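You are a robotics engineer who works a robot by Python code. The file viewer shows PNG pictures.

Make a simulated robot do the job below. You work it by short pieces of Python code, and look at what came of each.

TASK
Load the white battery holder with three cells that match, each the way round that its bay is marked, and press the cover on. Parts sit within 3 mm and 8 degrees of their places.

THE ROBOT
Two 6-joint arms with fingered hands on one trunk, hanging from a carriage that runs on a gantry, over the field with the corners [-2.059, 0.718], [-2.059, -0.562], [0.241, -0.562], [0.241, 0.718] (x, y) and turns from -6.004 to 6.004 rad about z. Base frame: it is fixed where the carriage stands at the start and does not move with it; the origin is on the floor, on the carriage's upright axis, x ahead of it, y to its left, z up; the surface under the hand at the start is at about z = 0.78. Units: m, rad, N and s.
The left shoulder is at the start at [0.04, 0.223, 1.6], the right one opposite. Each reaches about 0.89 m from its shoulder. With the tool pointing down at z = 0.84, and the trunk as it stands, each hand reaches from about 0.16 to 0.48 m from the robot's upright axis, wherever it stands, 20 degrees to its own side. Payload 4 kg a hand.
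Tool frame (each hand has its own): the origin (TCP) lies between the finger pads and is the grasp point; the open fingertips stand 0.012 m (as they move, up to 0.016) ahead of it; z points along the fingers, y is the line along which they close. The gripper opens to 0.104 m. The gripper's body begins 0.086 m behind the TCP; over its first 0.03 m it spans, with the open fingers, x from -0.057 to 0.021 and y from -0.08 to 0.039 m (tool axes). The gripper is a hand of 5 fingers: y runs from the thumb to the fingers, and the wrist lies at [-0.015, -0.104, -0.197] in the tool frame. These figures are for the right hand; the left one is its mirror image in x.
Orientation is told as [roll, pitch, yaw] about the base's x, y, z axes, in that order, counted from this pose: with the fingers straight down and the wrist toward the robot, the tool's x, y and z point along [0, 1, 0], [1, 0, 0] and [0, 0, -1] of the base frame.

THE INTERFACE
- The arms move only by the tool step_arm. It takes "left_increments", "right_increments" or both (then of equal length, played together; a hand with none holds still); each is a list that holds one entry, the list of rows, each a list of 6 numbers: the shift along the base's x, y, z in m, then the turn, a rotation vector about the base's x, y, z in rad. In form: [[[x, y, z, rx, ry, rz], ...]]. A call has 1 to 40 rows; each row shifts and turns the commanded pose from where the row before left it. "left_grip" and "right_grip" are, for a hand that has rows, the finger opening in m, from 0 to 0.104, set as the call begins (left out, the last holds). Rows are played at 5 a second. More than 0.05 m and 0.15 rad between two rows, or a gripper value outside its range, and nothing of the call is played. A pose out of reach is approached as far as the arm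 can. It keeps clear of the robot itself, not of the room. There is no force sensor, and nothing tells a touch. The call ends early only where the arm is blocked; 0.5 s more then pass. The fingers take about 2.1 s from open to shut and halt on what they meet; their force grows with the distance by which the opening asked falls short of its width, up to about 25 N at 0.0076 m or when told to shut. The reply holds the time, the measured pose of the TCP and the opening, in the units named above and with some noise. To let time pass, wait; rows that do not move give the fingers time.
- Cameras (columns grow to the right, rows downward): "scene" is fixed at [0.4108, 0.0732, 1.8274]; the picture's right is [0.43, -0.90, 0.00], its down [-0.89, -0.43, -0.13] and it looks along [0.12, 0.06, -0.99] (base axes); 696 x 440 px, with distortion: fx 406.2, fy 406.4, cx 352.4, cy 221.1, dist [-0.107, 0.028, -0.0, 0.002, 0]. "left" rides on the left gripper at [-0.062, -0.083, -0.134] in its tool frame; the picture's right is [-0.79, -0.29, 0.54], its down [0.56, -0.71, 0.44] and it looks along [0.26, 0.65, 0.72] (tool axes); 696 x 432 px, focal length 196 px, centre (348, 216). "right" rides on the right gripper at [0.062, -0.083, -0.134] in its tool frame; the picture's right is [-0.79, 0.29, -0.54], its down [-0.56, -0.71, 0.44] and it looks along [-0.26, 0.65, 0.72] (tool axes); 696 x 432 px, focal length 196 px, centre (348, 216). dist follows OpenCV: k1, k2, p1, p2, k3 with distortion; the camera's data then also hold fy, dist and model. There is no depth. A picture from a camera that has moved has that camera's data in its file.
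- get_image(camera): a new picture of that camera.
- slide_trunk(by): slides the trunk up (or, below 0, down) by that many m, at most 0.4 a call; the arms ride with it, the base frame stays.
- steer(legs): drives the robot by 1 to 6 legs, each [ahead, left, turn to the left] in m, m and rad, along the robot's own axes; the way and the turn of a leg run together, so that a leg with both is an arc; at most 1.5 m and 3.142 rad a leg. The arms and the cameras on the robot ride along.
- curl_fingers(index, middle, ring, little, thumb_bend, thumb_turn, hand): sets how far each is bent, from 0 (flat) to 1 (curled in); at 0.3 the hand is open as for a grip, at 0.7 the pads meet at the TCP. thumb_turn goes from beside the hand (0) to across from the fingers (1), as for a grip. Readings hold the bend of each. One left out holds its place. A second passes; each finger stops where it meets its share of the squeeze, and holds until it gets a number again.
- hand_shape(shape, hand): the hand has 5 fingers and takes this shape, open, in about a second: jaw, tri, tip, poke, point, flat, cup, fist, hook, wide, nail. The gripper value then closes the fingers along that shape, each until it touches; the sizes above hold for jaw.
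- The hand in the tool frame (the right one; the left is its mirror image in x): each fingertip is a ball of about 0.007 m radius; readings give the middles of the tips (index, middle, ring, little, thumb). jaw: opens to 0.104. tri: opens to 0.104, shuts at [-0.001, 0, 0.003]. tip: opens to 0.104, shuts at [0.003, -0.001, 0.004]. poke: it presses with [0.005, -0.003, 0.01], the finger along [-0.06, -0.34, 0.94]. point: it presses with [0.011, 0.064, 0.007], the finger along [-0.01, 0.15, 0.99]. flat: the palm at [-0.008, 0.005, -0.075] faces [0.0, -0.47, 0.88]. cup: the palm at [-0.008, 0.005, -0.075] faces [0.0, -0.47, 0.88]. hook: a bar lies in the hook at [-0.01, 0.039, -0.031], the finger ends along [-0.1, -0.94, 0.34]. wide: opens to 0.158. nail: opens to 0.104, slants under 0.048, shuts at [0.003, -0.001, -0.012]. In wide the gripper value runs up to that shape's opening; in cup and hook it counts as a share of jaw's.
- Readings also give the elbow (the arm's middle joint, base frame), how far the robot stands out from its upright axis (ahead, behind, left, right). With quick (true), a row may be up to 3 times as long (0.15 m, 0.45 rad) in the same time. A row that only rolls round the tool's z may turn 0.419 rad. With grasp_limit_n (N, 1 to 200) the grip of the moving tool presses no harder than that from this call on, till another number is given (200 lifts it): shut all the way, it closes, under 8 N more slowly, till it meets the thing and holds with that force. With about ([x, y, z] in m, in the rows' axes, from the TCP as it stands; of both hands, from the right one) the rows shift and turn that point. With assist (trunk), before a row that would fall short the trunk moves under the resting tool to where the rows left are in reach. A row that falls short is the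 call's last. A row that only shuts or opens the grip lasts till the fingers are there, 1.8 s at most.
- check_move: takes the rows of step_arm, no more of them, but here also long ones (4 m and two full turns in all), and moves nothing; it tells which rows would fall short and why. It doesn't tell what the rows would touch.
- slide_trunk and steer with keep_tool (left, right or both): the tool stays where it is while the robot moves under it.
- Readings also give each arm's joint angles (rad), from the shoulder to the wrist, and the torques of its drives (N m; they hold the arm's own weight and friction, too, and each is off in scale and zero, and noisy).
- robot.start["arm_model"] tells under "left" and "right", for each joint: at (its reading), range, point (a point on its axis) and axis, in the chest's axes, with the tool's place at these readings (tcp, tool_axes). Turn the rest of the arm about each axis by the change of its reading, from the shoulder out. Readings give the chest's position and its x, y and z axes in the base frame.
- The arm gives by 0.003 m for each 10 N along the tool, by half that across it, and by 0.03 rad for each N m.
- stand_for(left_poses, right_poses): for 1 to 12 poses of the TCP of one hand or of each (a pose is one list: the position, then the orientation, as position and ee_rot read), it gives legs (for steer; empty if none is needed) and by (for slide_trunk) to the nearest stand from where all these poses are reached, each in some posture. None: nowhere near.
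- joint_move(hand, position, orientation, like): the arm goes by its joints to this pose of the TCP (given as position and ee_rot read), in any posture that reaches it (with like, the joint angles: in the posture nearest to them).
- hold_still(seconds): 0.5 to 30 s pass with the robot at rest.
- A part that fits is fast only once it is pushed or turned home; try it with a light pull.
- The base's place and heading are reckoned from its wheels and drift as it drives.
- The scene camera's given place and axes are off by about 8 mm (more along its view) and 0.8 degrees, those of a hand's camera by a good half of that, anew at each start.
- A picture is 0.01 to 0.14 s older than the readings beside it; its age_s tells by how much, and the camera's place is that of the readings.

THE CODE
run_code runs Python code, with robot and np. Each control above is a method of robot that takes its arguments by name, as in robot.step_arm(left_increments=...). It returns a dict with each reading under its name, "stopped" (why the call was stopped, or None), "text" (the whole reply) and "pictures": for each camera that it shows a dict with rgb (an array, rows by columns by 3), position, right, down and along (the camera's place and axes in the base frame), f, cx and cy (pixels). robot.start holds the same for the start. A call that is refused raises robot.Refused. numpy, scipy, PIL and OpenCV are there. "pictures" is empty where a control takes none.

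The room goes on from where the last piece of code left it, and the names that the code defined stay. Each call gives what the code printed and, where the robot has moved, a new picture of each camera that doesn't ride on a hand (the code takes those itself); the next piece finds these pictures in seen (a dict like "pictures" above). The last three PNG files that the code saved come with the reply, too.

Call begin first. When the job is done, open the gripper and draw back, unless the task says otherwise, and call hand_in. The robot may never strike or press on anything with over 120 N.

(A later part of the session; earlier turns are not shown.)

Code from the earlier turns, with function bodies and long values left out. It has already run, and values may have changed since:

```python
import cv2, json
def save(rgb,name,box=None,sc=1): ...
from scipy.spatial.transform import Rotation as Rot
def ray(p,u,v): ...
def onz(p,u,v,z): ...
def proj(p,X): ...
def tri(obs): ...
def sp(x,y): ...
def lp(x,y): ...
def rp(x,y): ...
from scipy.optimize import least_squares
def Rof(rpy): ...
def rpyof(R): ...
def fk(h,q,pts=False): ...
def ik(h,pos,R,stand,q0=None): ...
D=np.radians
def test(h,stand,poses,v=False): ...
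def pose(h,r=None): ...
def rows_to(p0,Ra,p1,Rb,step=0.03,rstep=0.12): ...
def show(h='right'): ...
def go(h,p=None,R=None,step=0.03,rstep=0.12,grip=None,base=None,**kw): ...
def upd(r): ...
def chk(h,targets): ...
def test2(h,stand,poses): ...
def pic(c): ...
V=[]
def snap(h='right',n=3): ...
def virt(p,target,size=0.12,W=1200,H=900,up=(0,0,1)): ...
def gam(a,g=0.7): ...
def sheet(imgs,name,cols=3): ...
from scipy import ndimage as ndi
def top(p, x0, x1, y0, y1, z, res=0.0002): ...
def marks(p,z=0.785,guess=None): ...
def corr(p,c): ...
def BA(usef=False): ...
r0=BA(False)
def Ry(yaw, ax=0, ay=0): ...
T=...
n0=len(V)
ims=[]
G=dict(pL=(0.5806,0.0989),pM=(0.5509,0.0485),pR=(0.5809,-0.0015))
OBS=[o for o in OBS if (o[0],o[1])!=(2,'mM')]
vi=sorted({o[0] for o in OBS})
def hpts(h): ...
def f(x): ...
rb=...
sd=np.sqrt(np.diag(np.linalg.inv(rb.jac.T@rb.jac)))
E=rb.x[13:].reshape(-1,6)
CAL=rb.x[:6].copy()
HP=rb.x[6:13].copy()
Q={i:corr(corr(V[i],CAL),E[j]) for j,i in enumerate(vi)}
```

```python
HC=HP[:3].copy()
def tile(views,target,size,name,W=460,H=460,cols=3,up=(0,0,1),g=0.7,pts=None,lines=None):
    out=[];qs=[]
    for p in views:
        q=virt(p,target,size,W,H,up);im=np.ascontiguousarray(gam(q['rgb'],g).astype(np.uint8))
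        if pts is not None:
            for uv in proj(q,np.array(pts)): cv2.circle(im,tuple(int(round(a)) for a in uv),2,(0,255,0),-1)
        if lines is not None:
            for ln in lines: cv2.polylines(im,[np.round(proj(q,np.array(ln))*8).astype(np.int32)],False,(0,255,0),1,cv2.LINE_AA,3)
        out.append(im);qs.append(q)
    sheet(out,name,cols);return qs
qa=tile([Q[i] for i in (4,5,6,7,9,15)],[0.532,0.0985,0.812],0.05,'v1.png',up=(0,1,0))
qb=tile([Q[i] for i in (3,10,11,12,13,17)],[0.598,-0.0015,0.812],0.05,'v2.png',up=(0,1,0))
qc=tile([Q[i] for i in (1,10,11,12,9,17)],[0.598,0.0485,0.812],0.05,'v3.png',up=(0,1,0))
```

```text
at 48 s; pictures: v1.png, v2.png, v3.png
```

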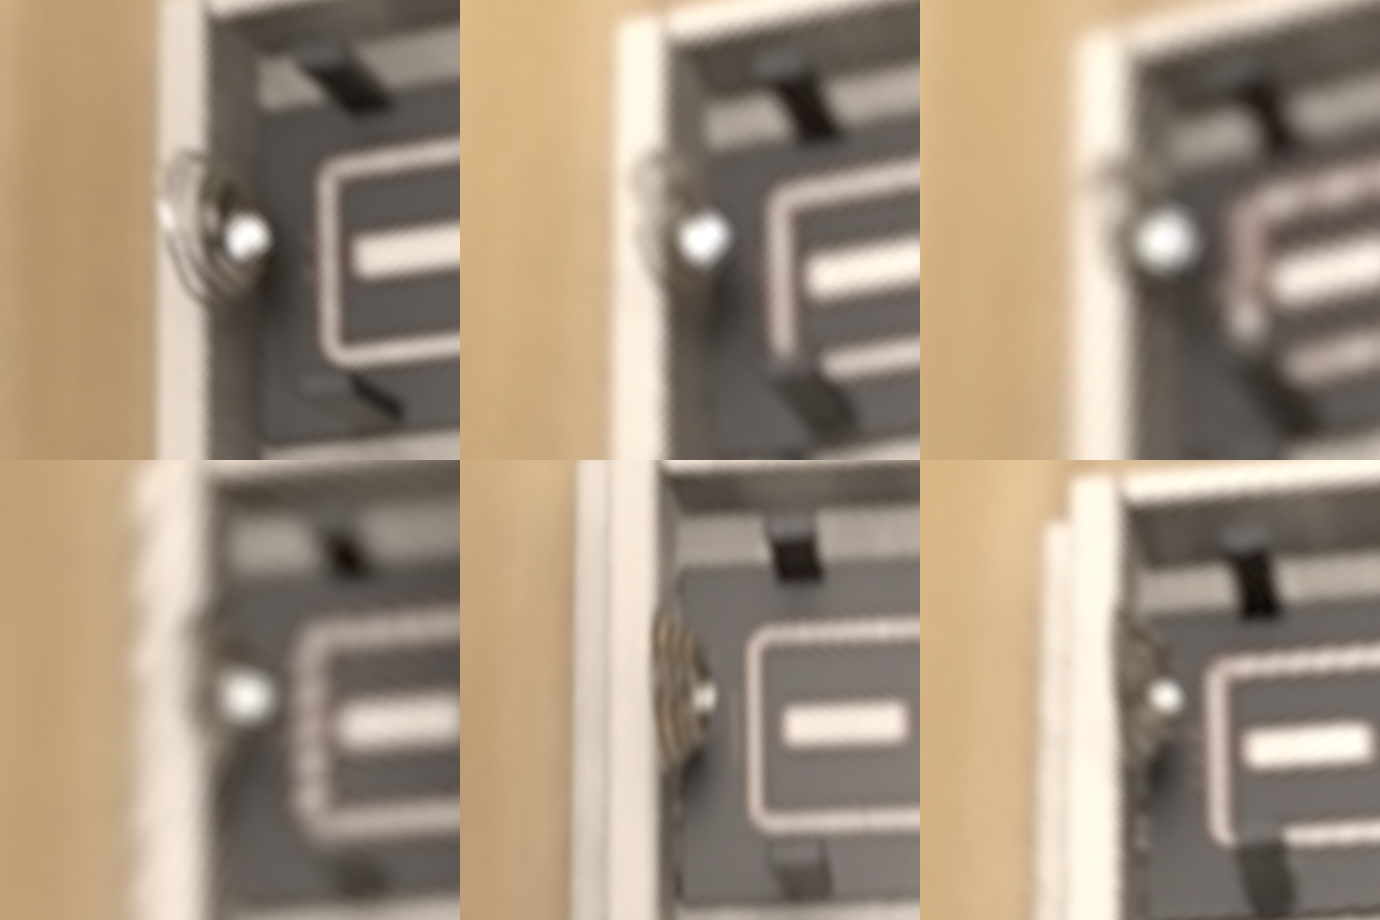

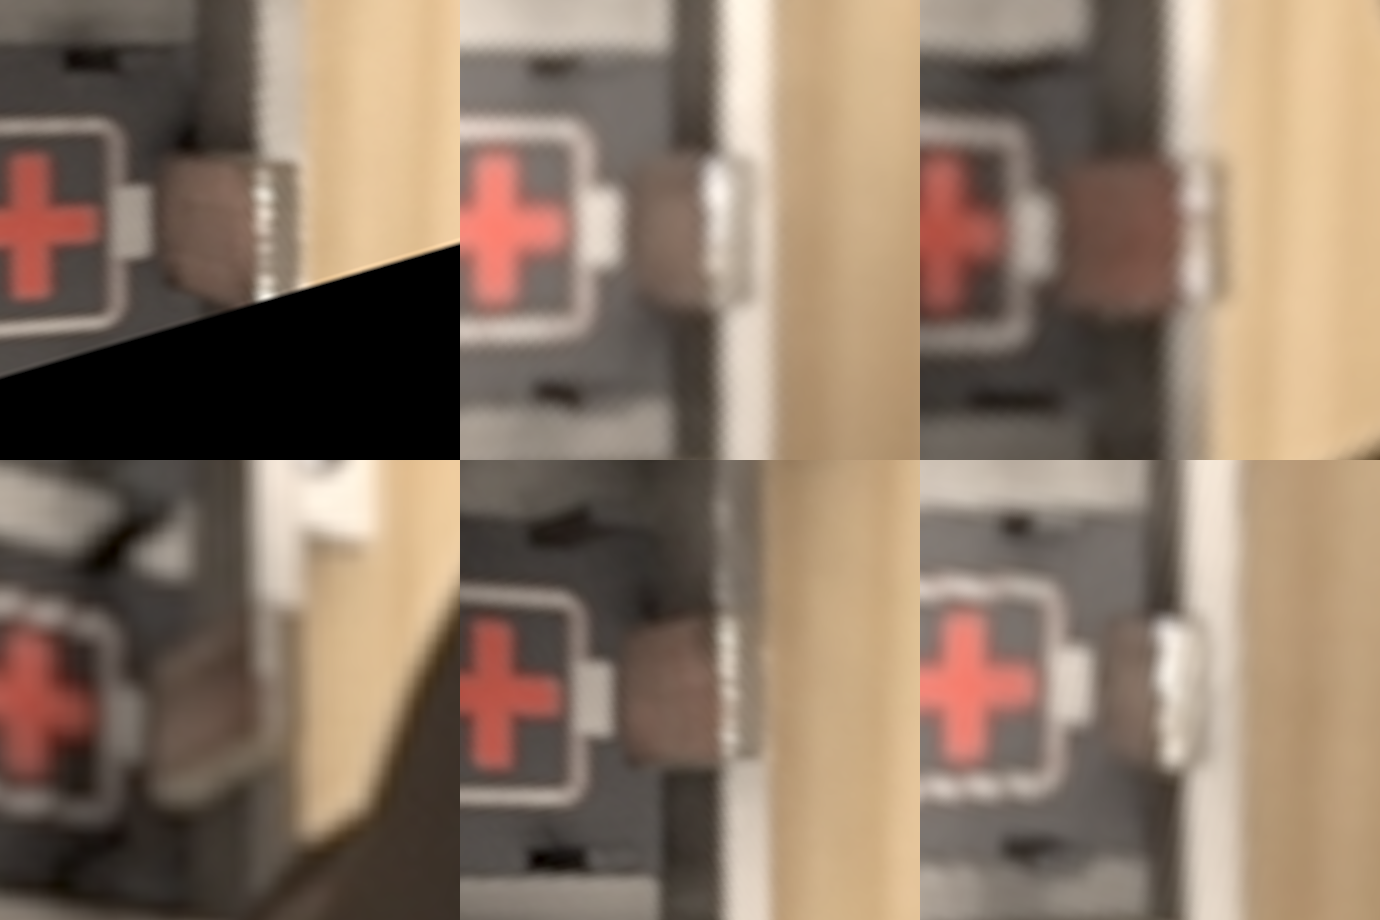

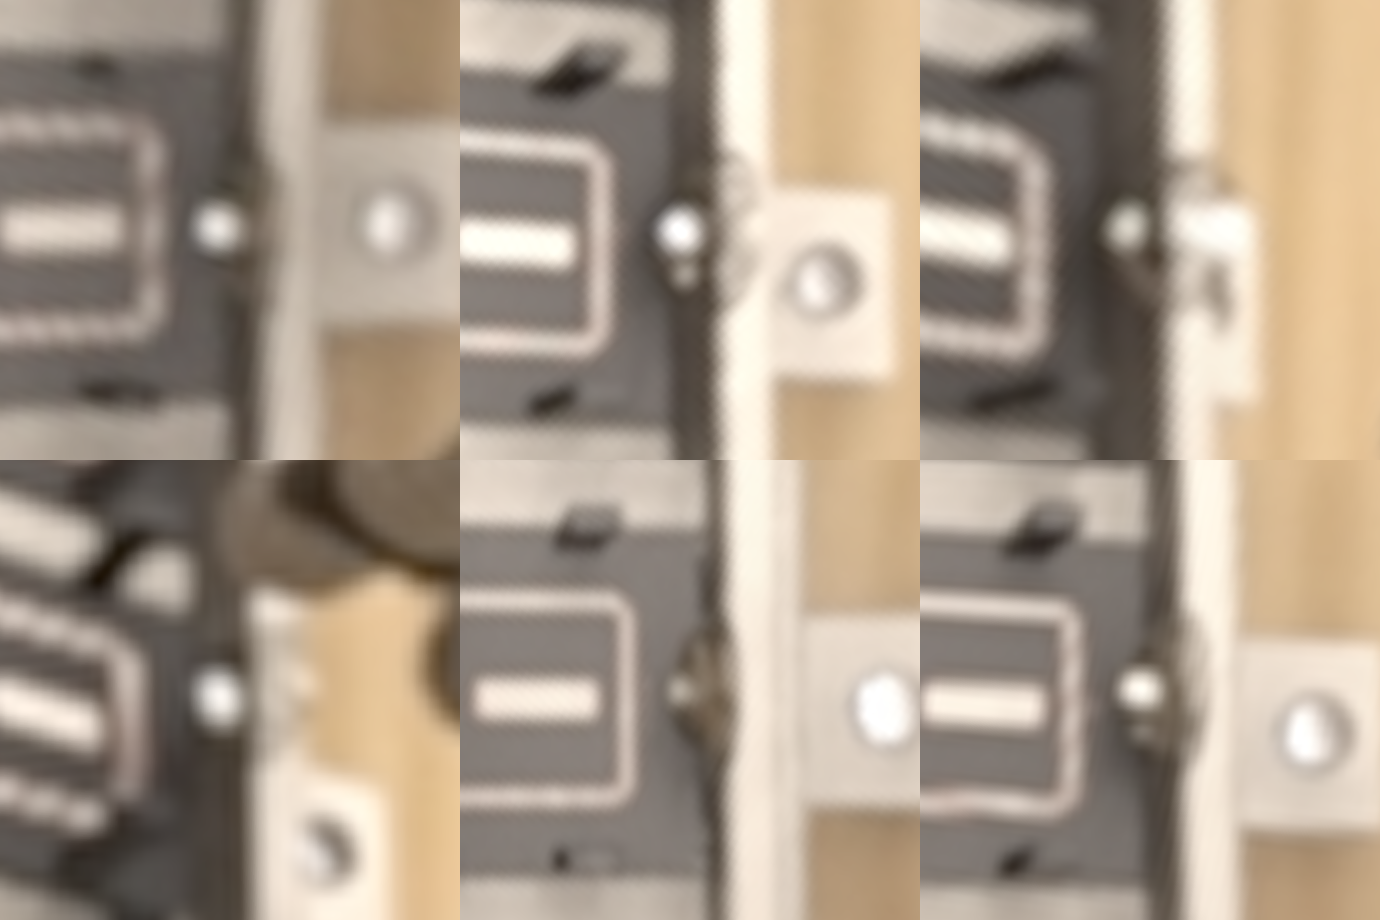

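```python
def tt(qs,pix,W=460,H=460,cols=3,label=''):
    obs=[]
    for u,v in pix:
        k=int(v//H)*cols+int(u//W);obs.append((qs[k],u%W,v%H))
    X,res=tri(obs);print(label,X,'rel',np.round((X-HC)*1000,1),'res',np.round(np.abs(res).max(),1));return X
tt(qa,[(247,237),(703,238),(1163,241),(246,697),(703,697),(1165,697)],label='spring L')
tt(qc,[(216,228),(679,230),(1126,228),(217,696),(681,691),(1138,691)],label='spring M')
tt(qb,[(297,162),(751,158),(1229,160),(283,668),(760,617),(1205,616)],label='plate R top back corner')
tt(qb,[(254,160),(703,160),(1180,160),(718,619),(1155,620)],label='plate R top front corner')
tt(qb,[(163,157),(637,160),(1060,165),(625,627),(1108,622)],label='plate R bottom front corner')
tt(qa,[(320,62),(780,66),(1240,70),(795,522),(1243,538)],label='post top')
tt(qa,[(367,108),(817,140),(1277,148),(798,580),(1260,618)],label='post bottom inner')
tt(qc,[(395,222),(825,281),(325,851),(884,708),(1316,733)],label='screw')
tt(qc,[(891,190),(1255,203),(385,790),(1380,641)],label='tab corner')
def edge_xz(items,label):
    # lines parallel to y: intersect in x-z
    A=[];b=[]
    for q,u,v in items:
        o,d=ray(q,u,v);n=np.array([d[2],-d[0]]);n/=np.linalg.norm(n);A.append(n);b.append(n@o[[0,2]])
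    X=np.linalg.lstsq(np.array(A),np.array(b),rcond=None)[0];print(label,X,'rel',np.round((X-HC[[0,2]])*1000,1),'res',np.round((np.array(A)@X-b)*1000,2))
edge_xz([(qb[0],256,100),(qb[1],720-460,100),(qb[2],1168-920,100),(qb[4],718-460,360),(qb[5],1182-920,360)],'far wall inner top')
edge_xz([(qb[0],303,100),(qb[1],773-460,100),(qb[2],1211-920,100),(qb[4],766-460,360),(qb[5],1240-920,360)],'far wall outer top')
edge_xz([(qb[0],197,100),(qb[1],672-460,100),(qb[2],1095-920,100),(qb[4],661-460,360),(qb[5],1147-920,360)],'far wall inner bottom')
edge_xz([(qa[0],208,350),(qa[1],667-460,350),(qa[2],1133-920,350),(qa[4],655-460,350),(qa[5],1115-920,350)],'near wall inner top')
edge_xz([(qa[0],158,350),(qa[1],612-460,350),(qa[2],1070-920,350),(qa[4],610-460,350),(qa[5],1068-920,350)],'near wall outer top')
```

```text
spring L [0.5333 0.098  0.8107] rel [-32.1  49.6  13.4] res 3.2
spring M [0.5974 0.0488 0.8095] rel [32.   0.4 12.2] res 5.1
plate R top back corner [0.6061 0.0059 0.812 ] rel [ 40.7 -42.5  14.7] res 25.6
plate R top front corner [0.5972 0.006  0.8183] rel [ 31.8 -42.4  21. ] res 6.3
plate R bottom front corner [0.5971 0.0062 0.7976] rel [ 31.7 -42.2   0.3] res 6.4
post top [0.5432 0.1165 0.8132] rel [-22.2  68.1  15.9] res 5.5
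post bottom inner [0.5429 0.1153 0.7989] rel [-22.5  67.    1.6] res 4.9
screw [0.6269 0.0486 0.7866] rel [ 61.5   0.2 -10.7] res 3.8
Traceback (most recent call last):
  File "code18", line 14, in <module>
    tt(qc,[(891,190),(1255,203),(385,790),(1380,641)],label='tab corner')
    ~~^^^^^^^^^^^^^^^^^^^^^^^^^^^^^^^^^^^^^^^^^^^^^^^^^^^^^^^^^^^^^^^^^^^
  File "code18", line 4, in tt
    k=int(v//H)*cols+int(u//W);obs.append((qs[k],u%W,v%H))
                                           ~~^^^
IndexError: list index out of range
at 48 s; pictures: none, as the robot has not moved
```

```python
def edge_xz(items,label):
    A=[];b=[]
    for q,u,v in items:
        o,d=ray(q,u,v);n=np.array([d[2],-d[0]]);n/=np.linalg.norm(n);A.append(n);b.append(n@o[[0,2]])
    X=np.linalg.lstsq(np.array(A),np.array(b),rcond=None)[0];print(label,X,'rel',np.round((X-HC[[0,2]])*1000,1),'res',np.round((np.array(A)@X-b)*1000,2))
tt(qb,[(297,162),(751,158),(1229,160),(760,617),(1205,616)],label='plate R top back corner')
edge_xz([(qb[0],256,100),(qb[1],720-460,100),(qb[2],1168-920,100),(qb[4],718-460,360),(qb[5],1182-920,360)],'far wall inner top')
edge_xz([(qb[0],303,100),(qb[1],773-460,100),(qb[2],1211-920,100),(qb[4],766-460,360),(qb[5],1240-920,360)],'far wall outer top')
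edge_xz([(qb[0],197,100),(qb[1],672-460,100),(qb[2],1095-920,100),(qb[4],661-460,360),(qb[5],1147-920,360)],'far wall inner bottom')
edge_xz([(qa[0],208,350),(qa[1],667-460,350),(qa[2],1133-920,350),(qa[4],655-460,350),(qa[5],1115-920,350)],'near wall inner top')
edge_xz([(qa[0],158,350),(qa[1],612-460,350),(qa[2],1070-920,350),(qa[4],610-460,350),(qa[5],1068-920,350)],'near wall outer top')
qa=tile([Q[i] for i in (5,11,12,10)],HC+[0,0,0.005],0.24,'v1.png',W=800,H=600,cols=2,up=(1,0,0),g=0.8)
qb=tile([Q[i] for i in (5,11,12,2,7,6)],[0.47,0.04,0.80],0.11,'v2.png',W=500,H=500,cols=3,up=(1,0,0),g=0.8)
```

```text
plate R top back corner [0.6016 0.0061 0.8206] rel [ 36.1 -42.3  23.4] res 4.8
far wall inner top [0.6024 0.8099] rel [37.  12.6] res [-0.08  0.06 -0.09  0.21 -0.1 ]
far wall outer top [0.6093 0.8089] rel [43.9 11.6] res [-0.4   0.08  0.13  0.08  0.11]
far wall inner bottom [0.602  0.7971] rel [36.6 -0.2] res [-0.46  0.06  0.06  0.27  0.08]
near wall inner top [0.5275 0.8072] rel [-37.9   9.9] res [-0.39  0.04  0.42  0.   -0.08]
near wall outer top [0.5234 0.8126] rel [-42.   15.3] res [ 0.3  -0.01 -0.33  0.07 -0.02]
at 48 s; pictures: v1.png, v2.png
```

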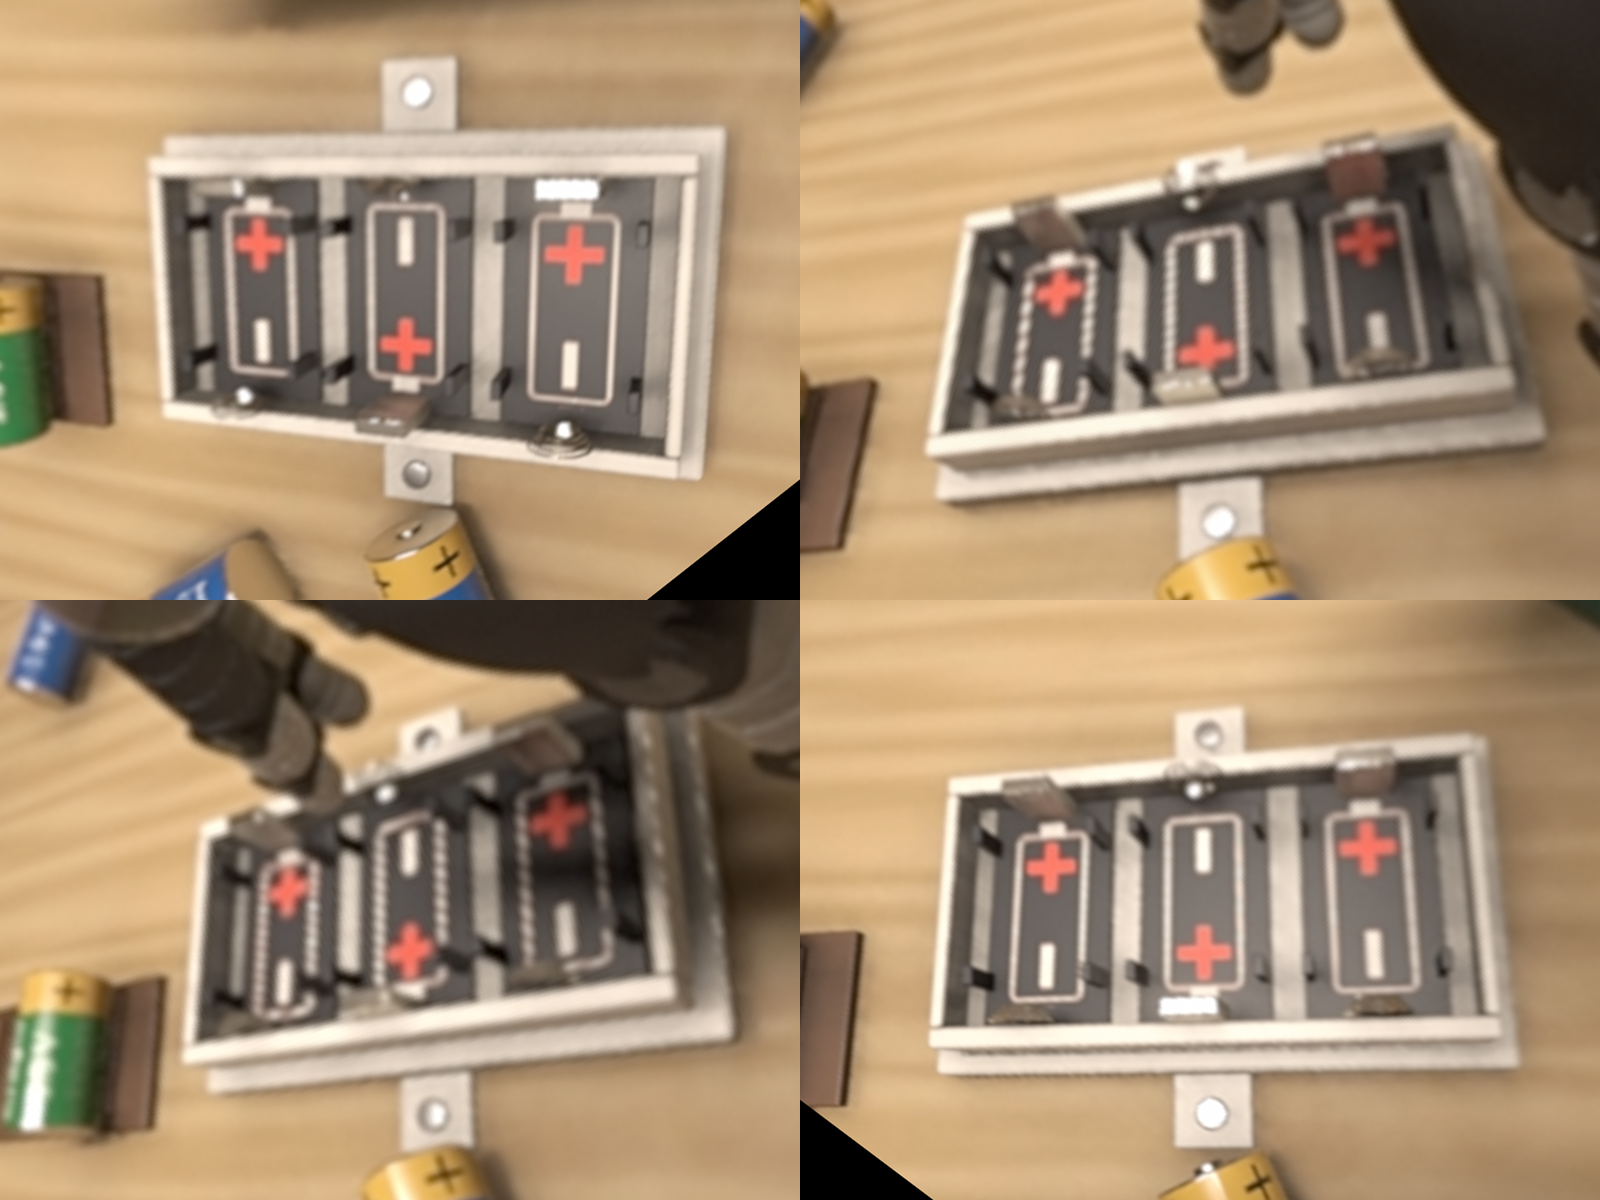

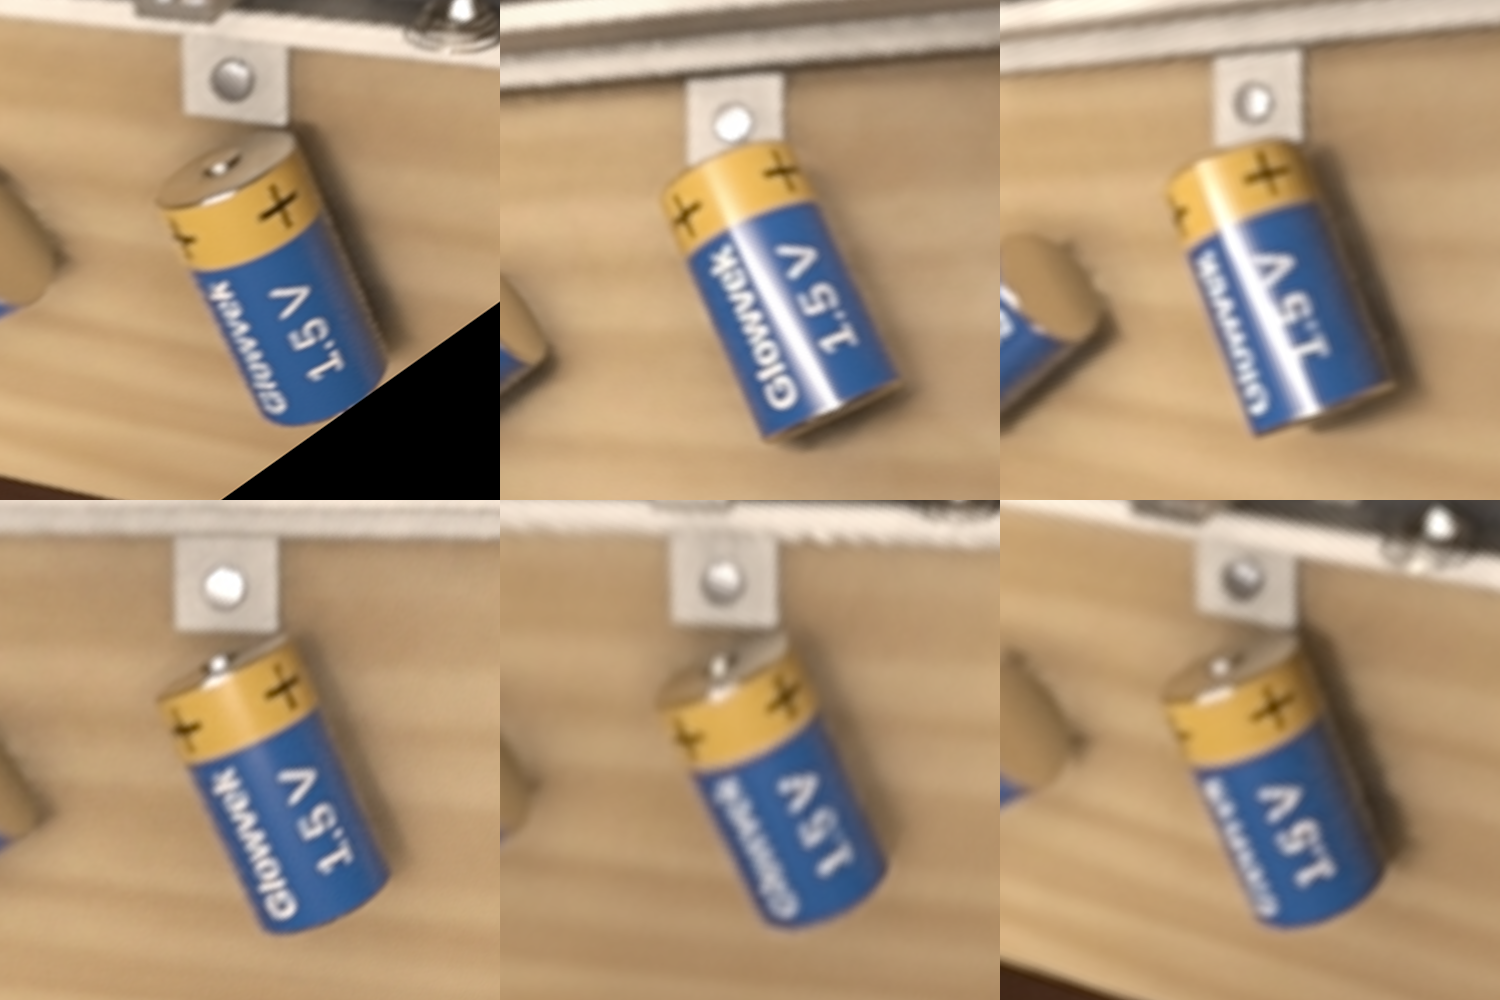

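```python
def basis(a):
    a=a/np.linalg.norm(a);b=np.cross([0,0,1.],a);b/=np.linalg.norm(b);return a,b,np.cross(a,b)
def axis_of(yaw,el): return np.array([np.cos(yaw)*np.cos(el),np.sin(yaw)*np.cos(el),np.sin(el)])
def cyl_curves(o,c,a,r,L,band,n=24):
    # returns list of (name, pts) visible curves; c = body centre, a toward plus
    a,b,u=basis(a);v=o-c;vp=v-(v@a)*a;d=np.linalg.norm(vp);e1=vp/d;e2=np.cross(a,e1);ph=np.arccos(r/d)
    C=[]
    for sg in (1,-1):
        t=np.linspace(-L/2*0.9,L/2*0.9,n)
        C.append(('side',c+t[:,None]*a+r*(np.cos(ph)*e1+sg*np.sin(ph)*e2)))
    th=np.linspace(-ph*0.9,ph*0.9,n);arc=r*(np.cos(th)[:,None]*e1+np.sin(th)[:,None]*e2)
    C.append(('band',c+(L/2-band)*a+arc));C.append(('plus',c+L/2*a+arc));C.append(('minus',c-L/2*a+arc))
    th=np.linspace(ph*1.1,2*np.pi-ph*1.1,n);arc=r*(np.cos(th)[:,None]*e1+np.sin(th)[:,None]*e2)
    if v@a>L/2+0.01: C.append(('plusb',c+L/2*a+arc))
    if v@a<-L/2-0.01: C.append(('minusb',c-L/2*a+arc))
    return C
def samp(im,uv):
    return np.stack([ndi.map_coordinates(im[...,k],[uv[...,1],uv[...,0]],order=1,mode='constant',cval=np.nan) for k in range(im.shape[-1])],-1)
def feat(p):
    if '_f' not in p:
        a=np.asarray(p['rgb'],float);sm=a.sum(-1,keepdims=True)+30
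        p['_f']=np.concatenate([a/sm*400,np.log(sm)*25],-1)
    return p['_f']
def search(p,pts,rng):
    uv=proj(p,pts);t=np.gradient(uv,axis=0);t/=np.linalg.norm(t,axis=1)[:,None]+1e-9;nn=np.c_[-t[:,1],t[:,0]]
    ss=np.arange(-rng,rng+0.01,0.25);F=feat(p)
    P_=uv[:,None]+ss[None,:,None]*nn[:,None]
    g=np.linalg.norm(samp(F,P_+0.7*nn[:,None])-samp(F,P_-0.7*nn[:,None]),axis=-1)
    g=np.nan_to_num(g);g=ndi.gaussian_filter1d(g,1.5,axis=1)
    k=g.argmax(1);w=g.max(1);ok=(k>0)&(k<len(ss)-1)&(w>6)
    return uv+ss[k][:,None]*nn,nn,ok*np.minimum(w/25,1)
def fitcell(views,x0,free,rngs=(5,3,2,1.5),skip=(),maskf=None,verbose=True):
    # x: cx,cy,cz,yaw,el,r,L,band
    x=np.array(x0,float);free=list(free)
    for rng in rngs:
        M=[]
        for p in views:
            m={}
            for j,(n,pts) in enumerate(cyl_curves(p['position'],x[:3],axis_of(x[3],x[4]),*x[5:8])):
                if n in skip: continue
                e,nn,w=search(p,pts,rng)
                if maskf is not None: w=w*maskf(p,e,pts)
                m[j]=(n,e,nn,w)
            M.append(m)
        def f(z):
            y=x.copy();y[free]=z;out=[]
            for p,m in zip(views,M):
                C=cyl_curves(p['position'],y[:3],axis_of(y[3],y[4]),*y[5:8])
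                for j,(n,e,nn,w) in m.items():
                    out.append(((proj(p,C[j][1])-e)*nn).sum(1)*w if j<len(C) else 0*w)
            return np.concatenate(out)
        r=least_squares(f,x[free],loss='cauchy',f_scale=0.5,x_scale=np.array([1e-3]*3+[0.02]*2+[1e-3]*3)[free]);x[free]=r.x
    if verbose: print('cell',np.round(x[:3],4),'yaw/el',np.round(np.degrees(x[3:5]),1),'r,L,band',np.round(x[5:]*1000,2),'mad',np.round(np.median(np.abs(r.fun[r.fun!=0])),2))
    return x
def drawcell(views,x,name,size=0.11,W=460,cols=3,up=(1,0,0),g=0.8,extra=None):
    out=[];qs=[]
    for p in views:
        q=virt(p,x[:3],size,W,W,up);im=np.ascontiguousarray(gam(q['rgb'],g).astype(np.uint8))
        for n,ln in cyl_curves(p['position'],x[:3],axis_of(x[3],x[4]),*x[5:8]):
            for uv in proj(q,ln): cv2.circle(im,tuple(int(round(a)) for a in uv),1,(0,255,0),-1)
        if extra is not None:
            for uv in proj(q,np.array(extra)): cv2.circle(im,tuple(int(round(a)) for a in uv),2,(255,0,255),-1)
        out.append(im);qs.append(q)
    sheet(out,name,cols);return qs
tt(qb,[(219,167),(218,664),(720,664),(1220,666)],500,500,label='nub')
vs=[Q[i] for i in (5,11,12,2,7,6,1,10,13)]
B2=fitcell(vs,[0.468,0.040,0.797,D(25),0,0.0168,0.059,0.014],[0,1,2,3,5,6,7])
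drawcell(vs,B2,'v1.png')
print('nub along axis',(tri([(qb[0],219,167),(qb[3],218,164),(qb[4],220,164),(qb[5],220,166)])[0]-B2[:3])@axis_of(*B2[3:5]))
```

```text
nub [0.4894 0.0469 0.7999] rel [-76.   -1.5   2.6] res 2.1
cell [0.4684 0.0373 0.8002] yaw/el [24.1  0. ] r,L,band [14.99 57.51 15.22] mad 0.24
nub along axis 0.023055464751970955
at 48 s; pictures: v1.png
```

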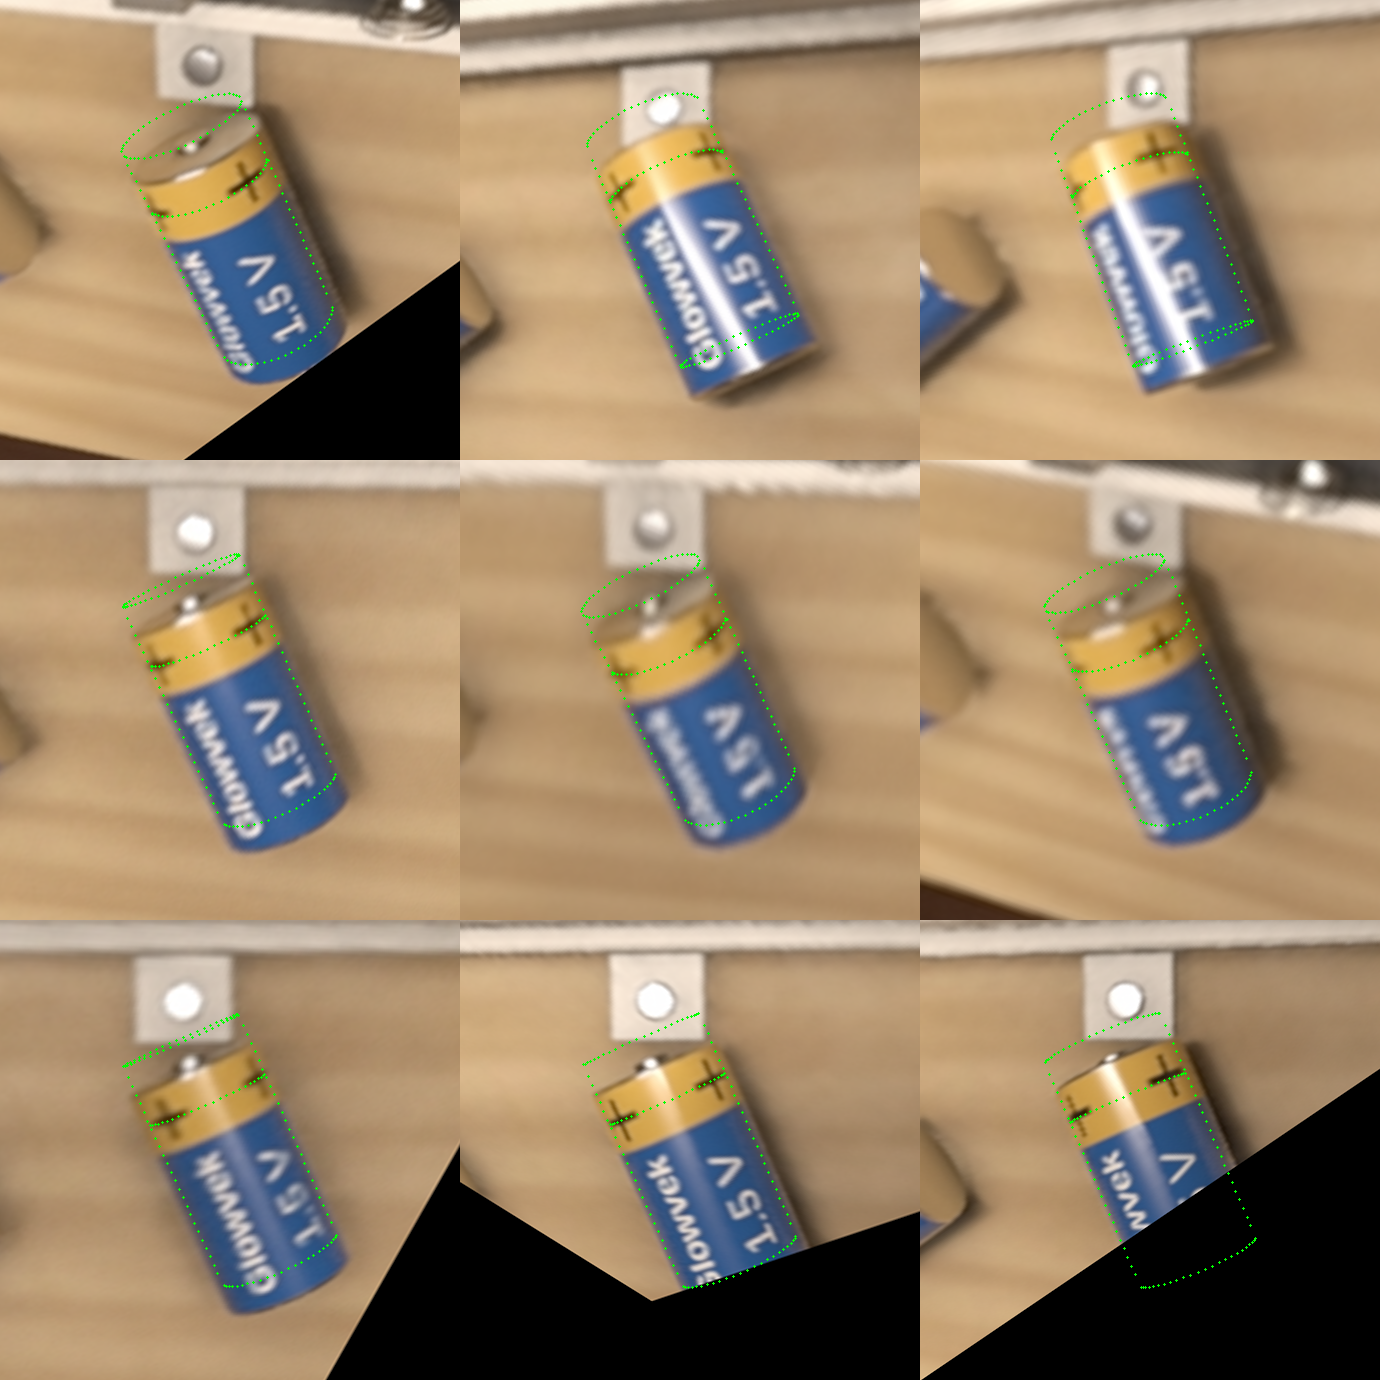

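```python
x0=B2.copy();x0[:3]-=0.0072*axis_of(*B2[3:5]);x0[5]=0.0162
B2=fitcell(vs,x0,[0,1,2,3,5,6,7],rngs=(2.5,2,1.5))
drawcell(vs,B2,'v1.png')
print('nub along axis',(np.array([0.4894,0.0469,0.7999])-B2[:3])@axis_of(*B2[3:5]))
vs1=[Q[i] for i in (1,2,4,5,6,11,12,13,16)]
B1=fitcell(vs1,[0.447,0.132,0.80,D(124),0,*B2[5:]],[0,1,2,3],rngs=(6,4,3,2))
drawcell(vs1,B1,'v2.png')
```

```text
cell [0.4621 0.0349 0.7988] yaw/el [24.  0.] r,L,band [15.03 57.34 16.28] mad 0.27
nub along axis 0.029836744181310985
cell [0.4427 0.1265 0.7983] yaw/el [125.5   0. ] r,L,band [15.03 57.34 16.28] mad 0.29
at 48 s; pictures: v1.png, v2.png
```

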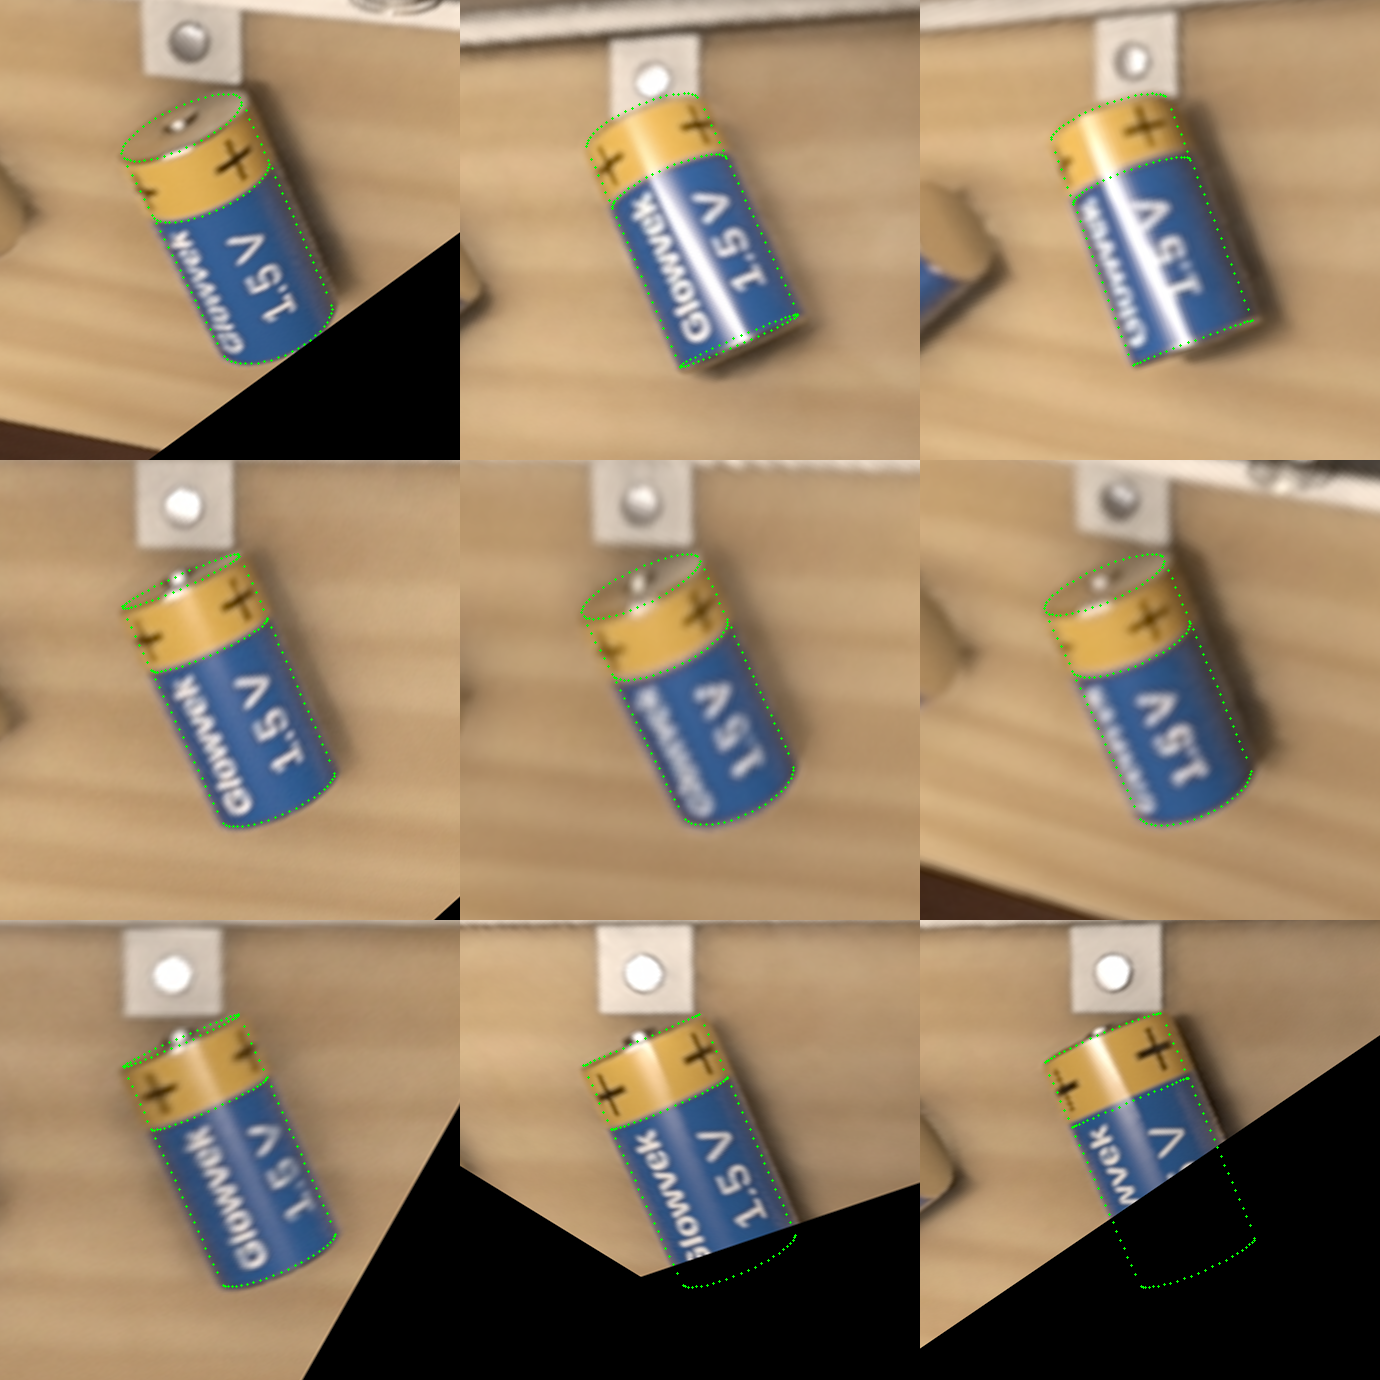

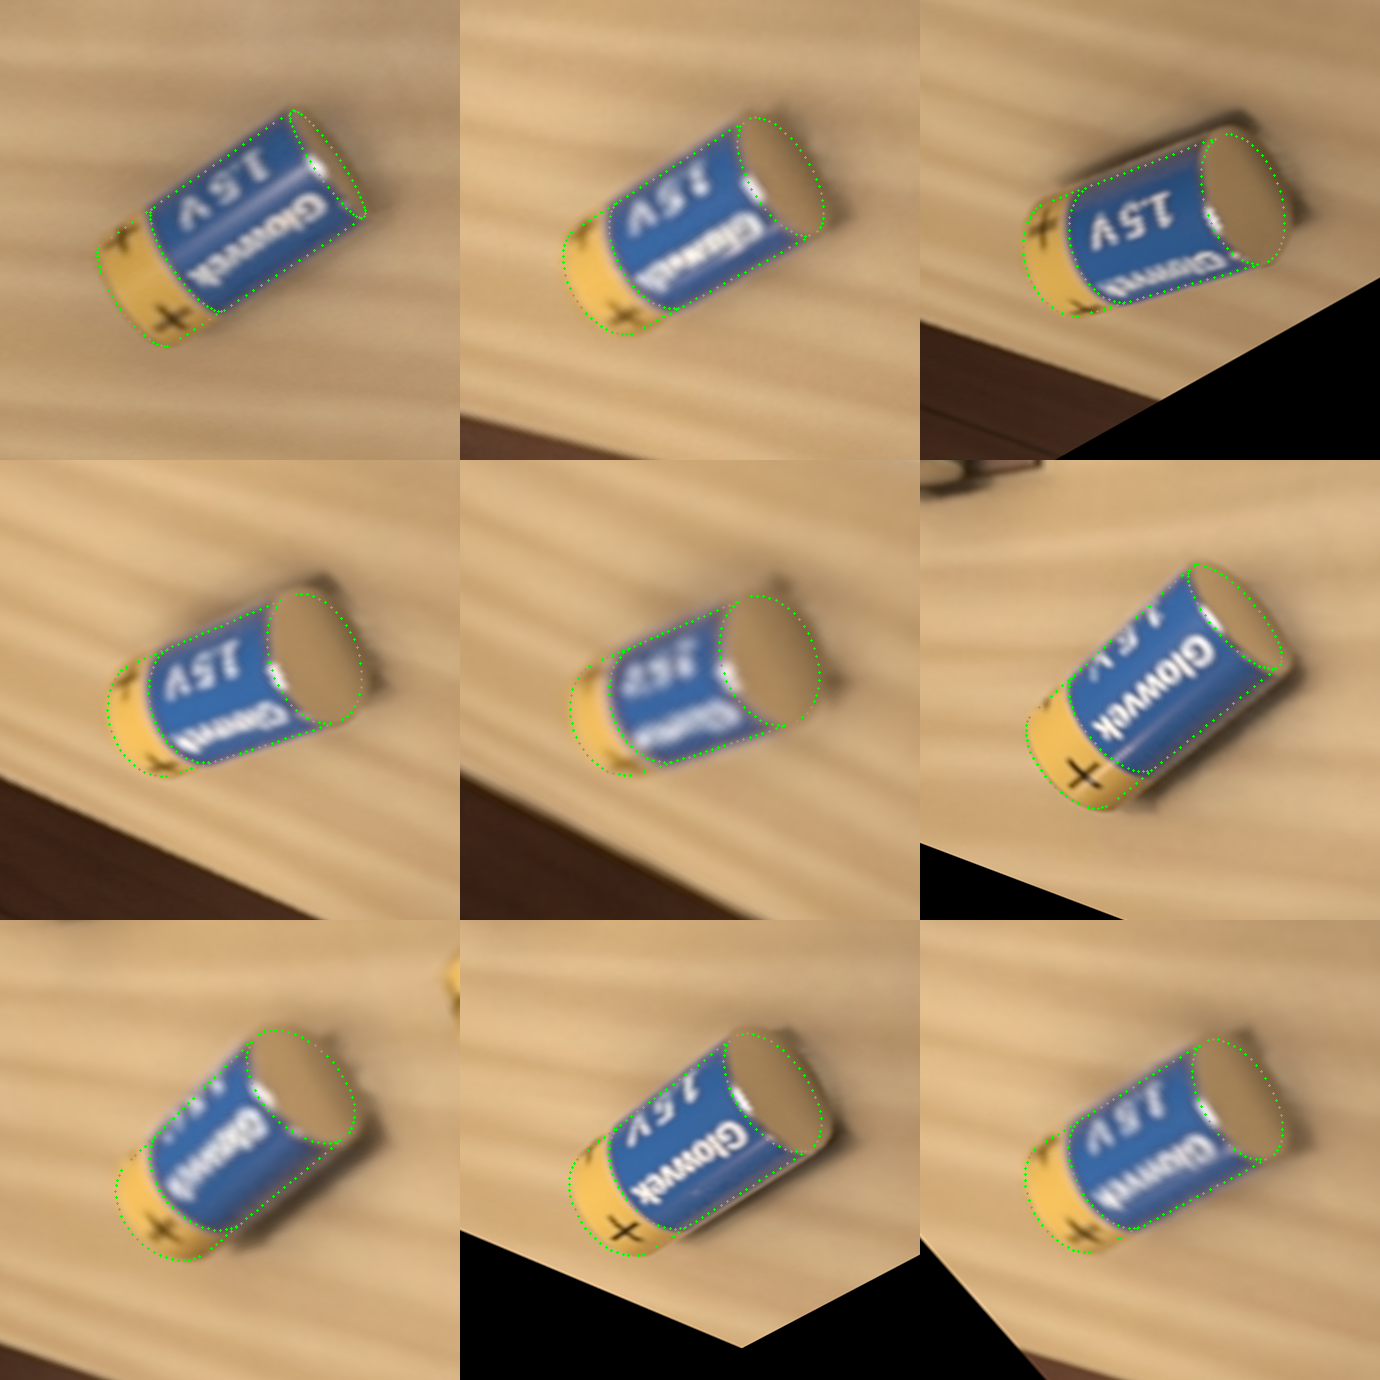

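```python
upd(robot.hand_shape(shape='tri',hand='right'))
Z=[[0.]*6]
ims=[]
for g in (0.06,0.045,0.033,0.025):
    r=upd(robot.step_arm(right_increments=[Z*5],right_grip=g));print(g,r['right_finger_gap'],r['right_bend'],np.round(np.array(r['right_fingertips'])*1000,1).tolist())
    p=corr(pic('right'),CAL);tp,tR=pose('right')
    tips=tp+np.array(r['right_fingertips'])@tR.T
    q=virt(p,tp,0.14,600,600,up=tuple(-tR[:,2]));im=np.ascontiguousarray(gam(q['rgb']).astype(np.uint8))
    for t in tips:
        uv=proj(q,t)[0];cv2.circle(im,(int(uv[0]),int(uv[1])),int(0.007*q['f']/np.linalg.norm(t-q['position'])),(0,255,0),1)
    ims.append(im)
sheet(ims,'v1.png',2)
```

```text
0.06 0.0594 [0.47, 0.47, 0.95, 0.96, 0.48, 0.99] [[9.3, 37.1, 3.4], [-10.4, 37.1, 3.2], [-26.5, -7.0, -54.4], [-42.2, -9.8, -62.0], [-0.6, -37.1, 2.8]]
0.045 0.0448 [0.53, 0.52, 0.95, 0.96, 0.52, 1.0] [[7.5, 29.8, 4.5], [-9.9, 30.4, 3.5], [-26.5, -7.0, -54.4], [-42.2, -9.8, -62.0], [-0.5, -29.6, 2.8]]
0.033 0.0344 [0.58, 0.57, 0.95, 0.96, 0.56, 1.0] [[7.7, 22.9, 4.2], [-9.2, 24.0, 2.8], [-26.5, -7.0, -54.4], [-42.2, -9.8, -62.0], [0.1, -24.2, 2.5]]
0.025 0.0245 [0.6, 0.61, 0.95, 0.96, 0.61, 1.0] [[6.2, 20.4, 3.6], [-10.0, 18.8, 3.9], [-26.2, -7.5, -56.7], [-42.2, -9.8, -62.0], [0.3, -19.8, 3.2]]
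at 56 s; pictures: scene, v1.png
```

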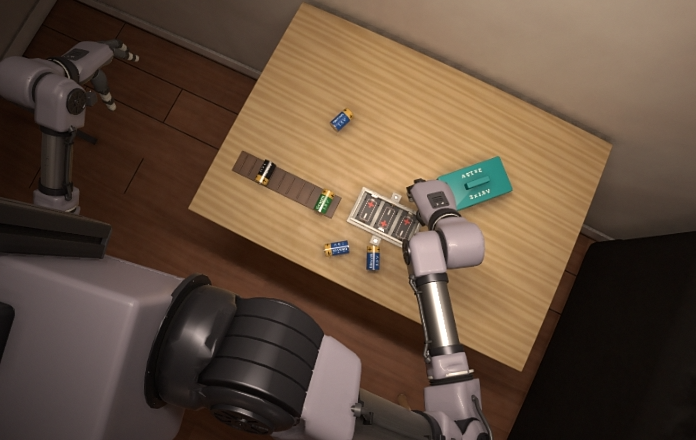

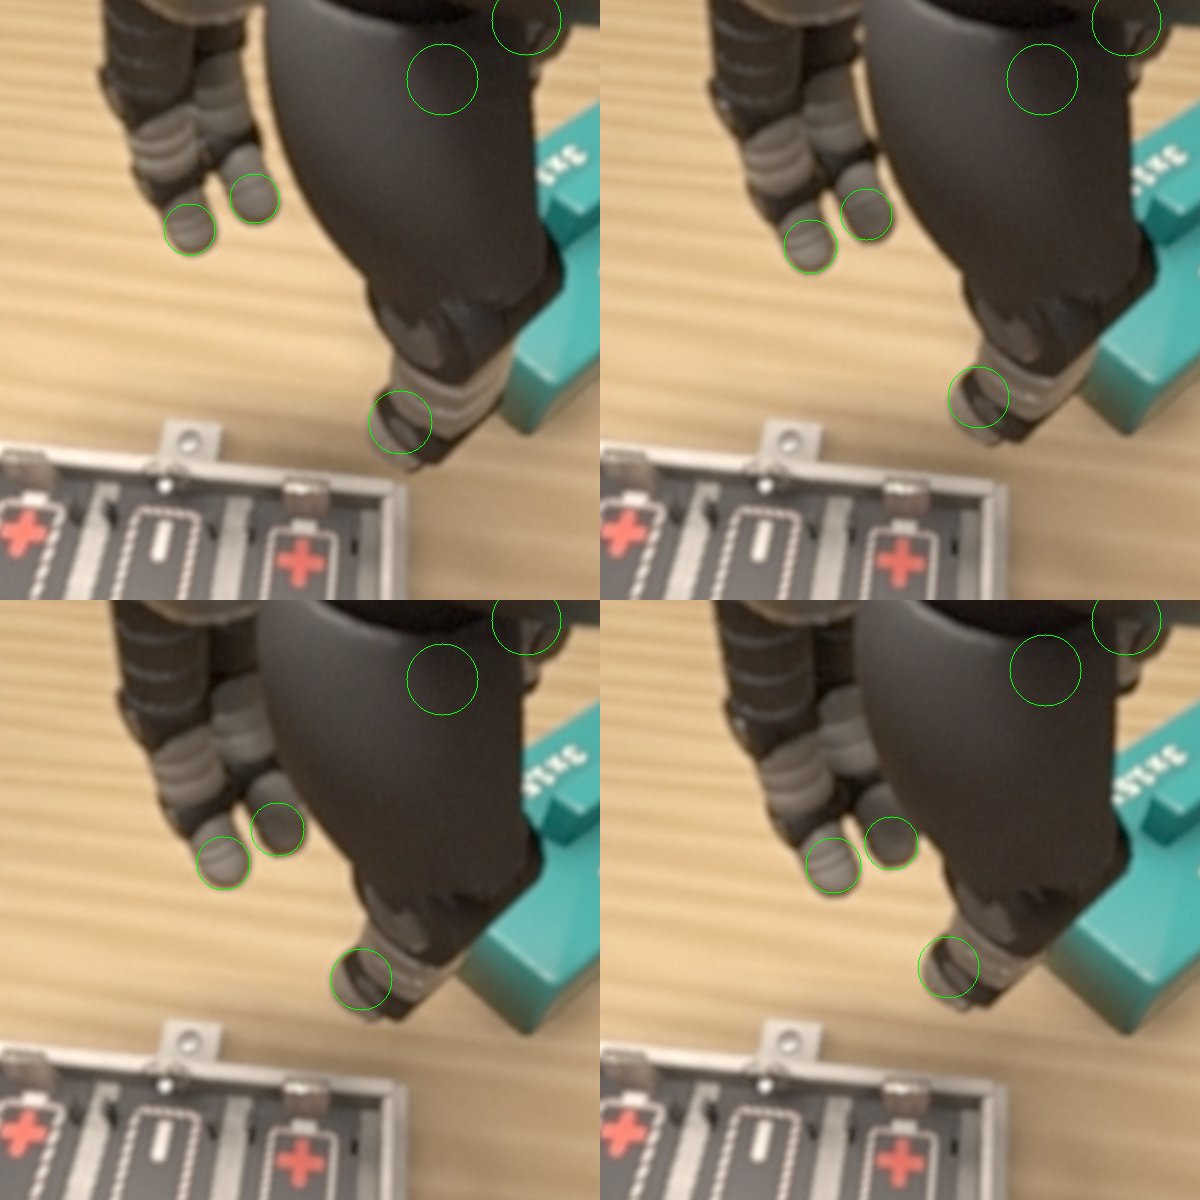

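```python
def view(p_=None,R_=None,**kw):
    if p_ is not None: go('right',p_,R_,**kw)
    return corr(snap(),CAL)
T=[([0.70,0.18,0.92],Ry(60)),([0.78,0.22,0.88],Ry(60)),([0.76,0.26,0.87],Ry(80)),([0.72,0.24,0.87],Ry(70)),([0.765,0.272,0.86],Ry(70))]
chk('right',T+[([0.765,0.272,0.80],Ry(70))])
```

```text
every row is in reach
right fingertips at the last pose, as now bent (base frame): [[0.766, 0.292, 0.795], [0.781, 0.286, 0.795], [0.788, 0.256, 0.855], [0.802, 0.247, 0.861], [0.759, 0.252, 0.796]]
at 56 s; pictures: scene
```

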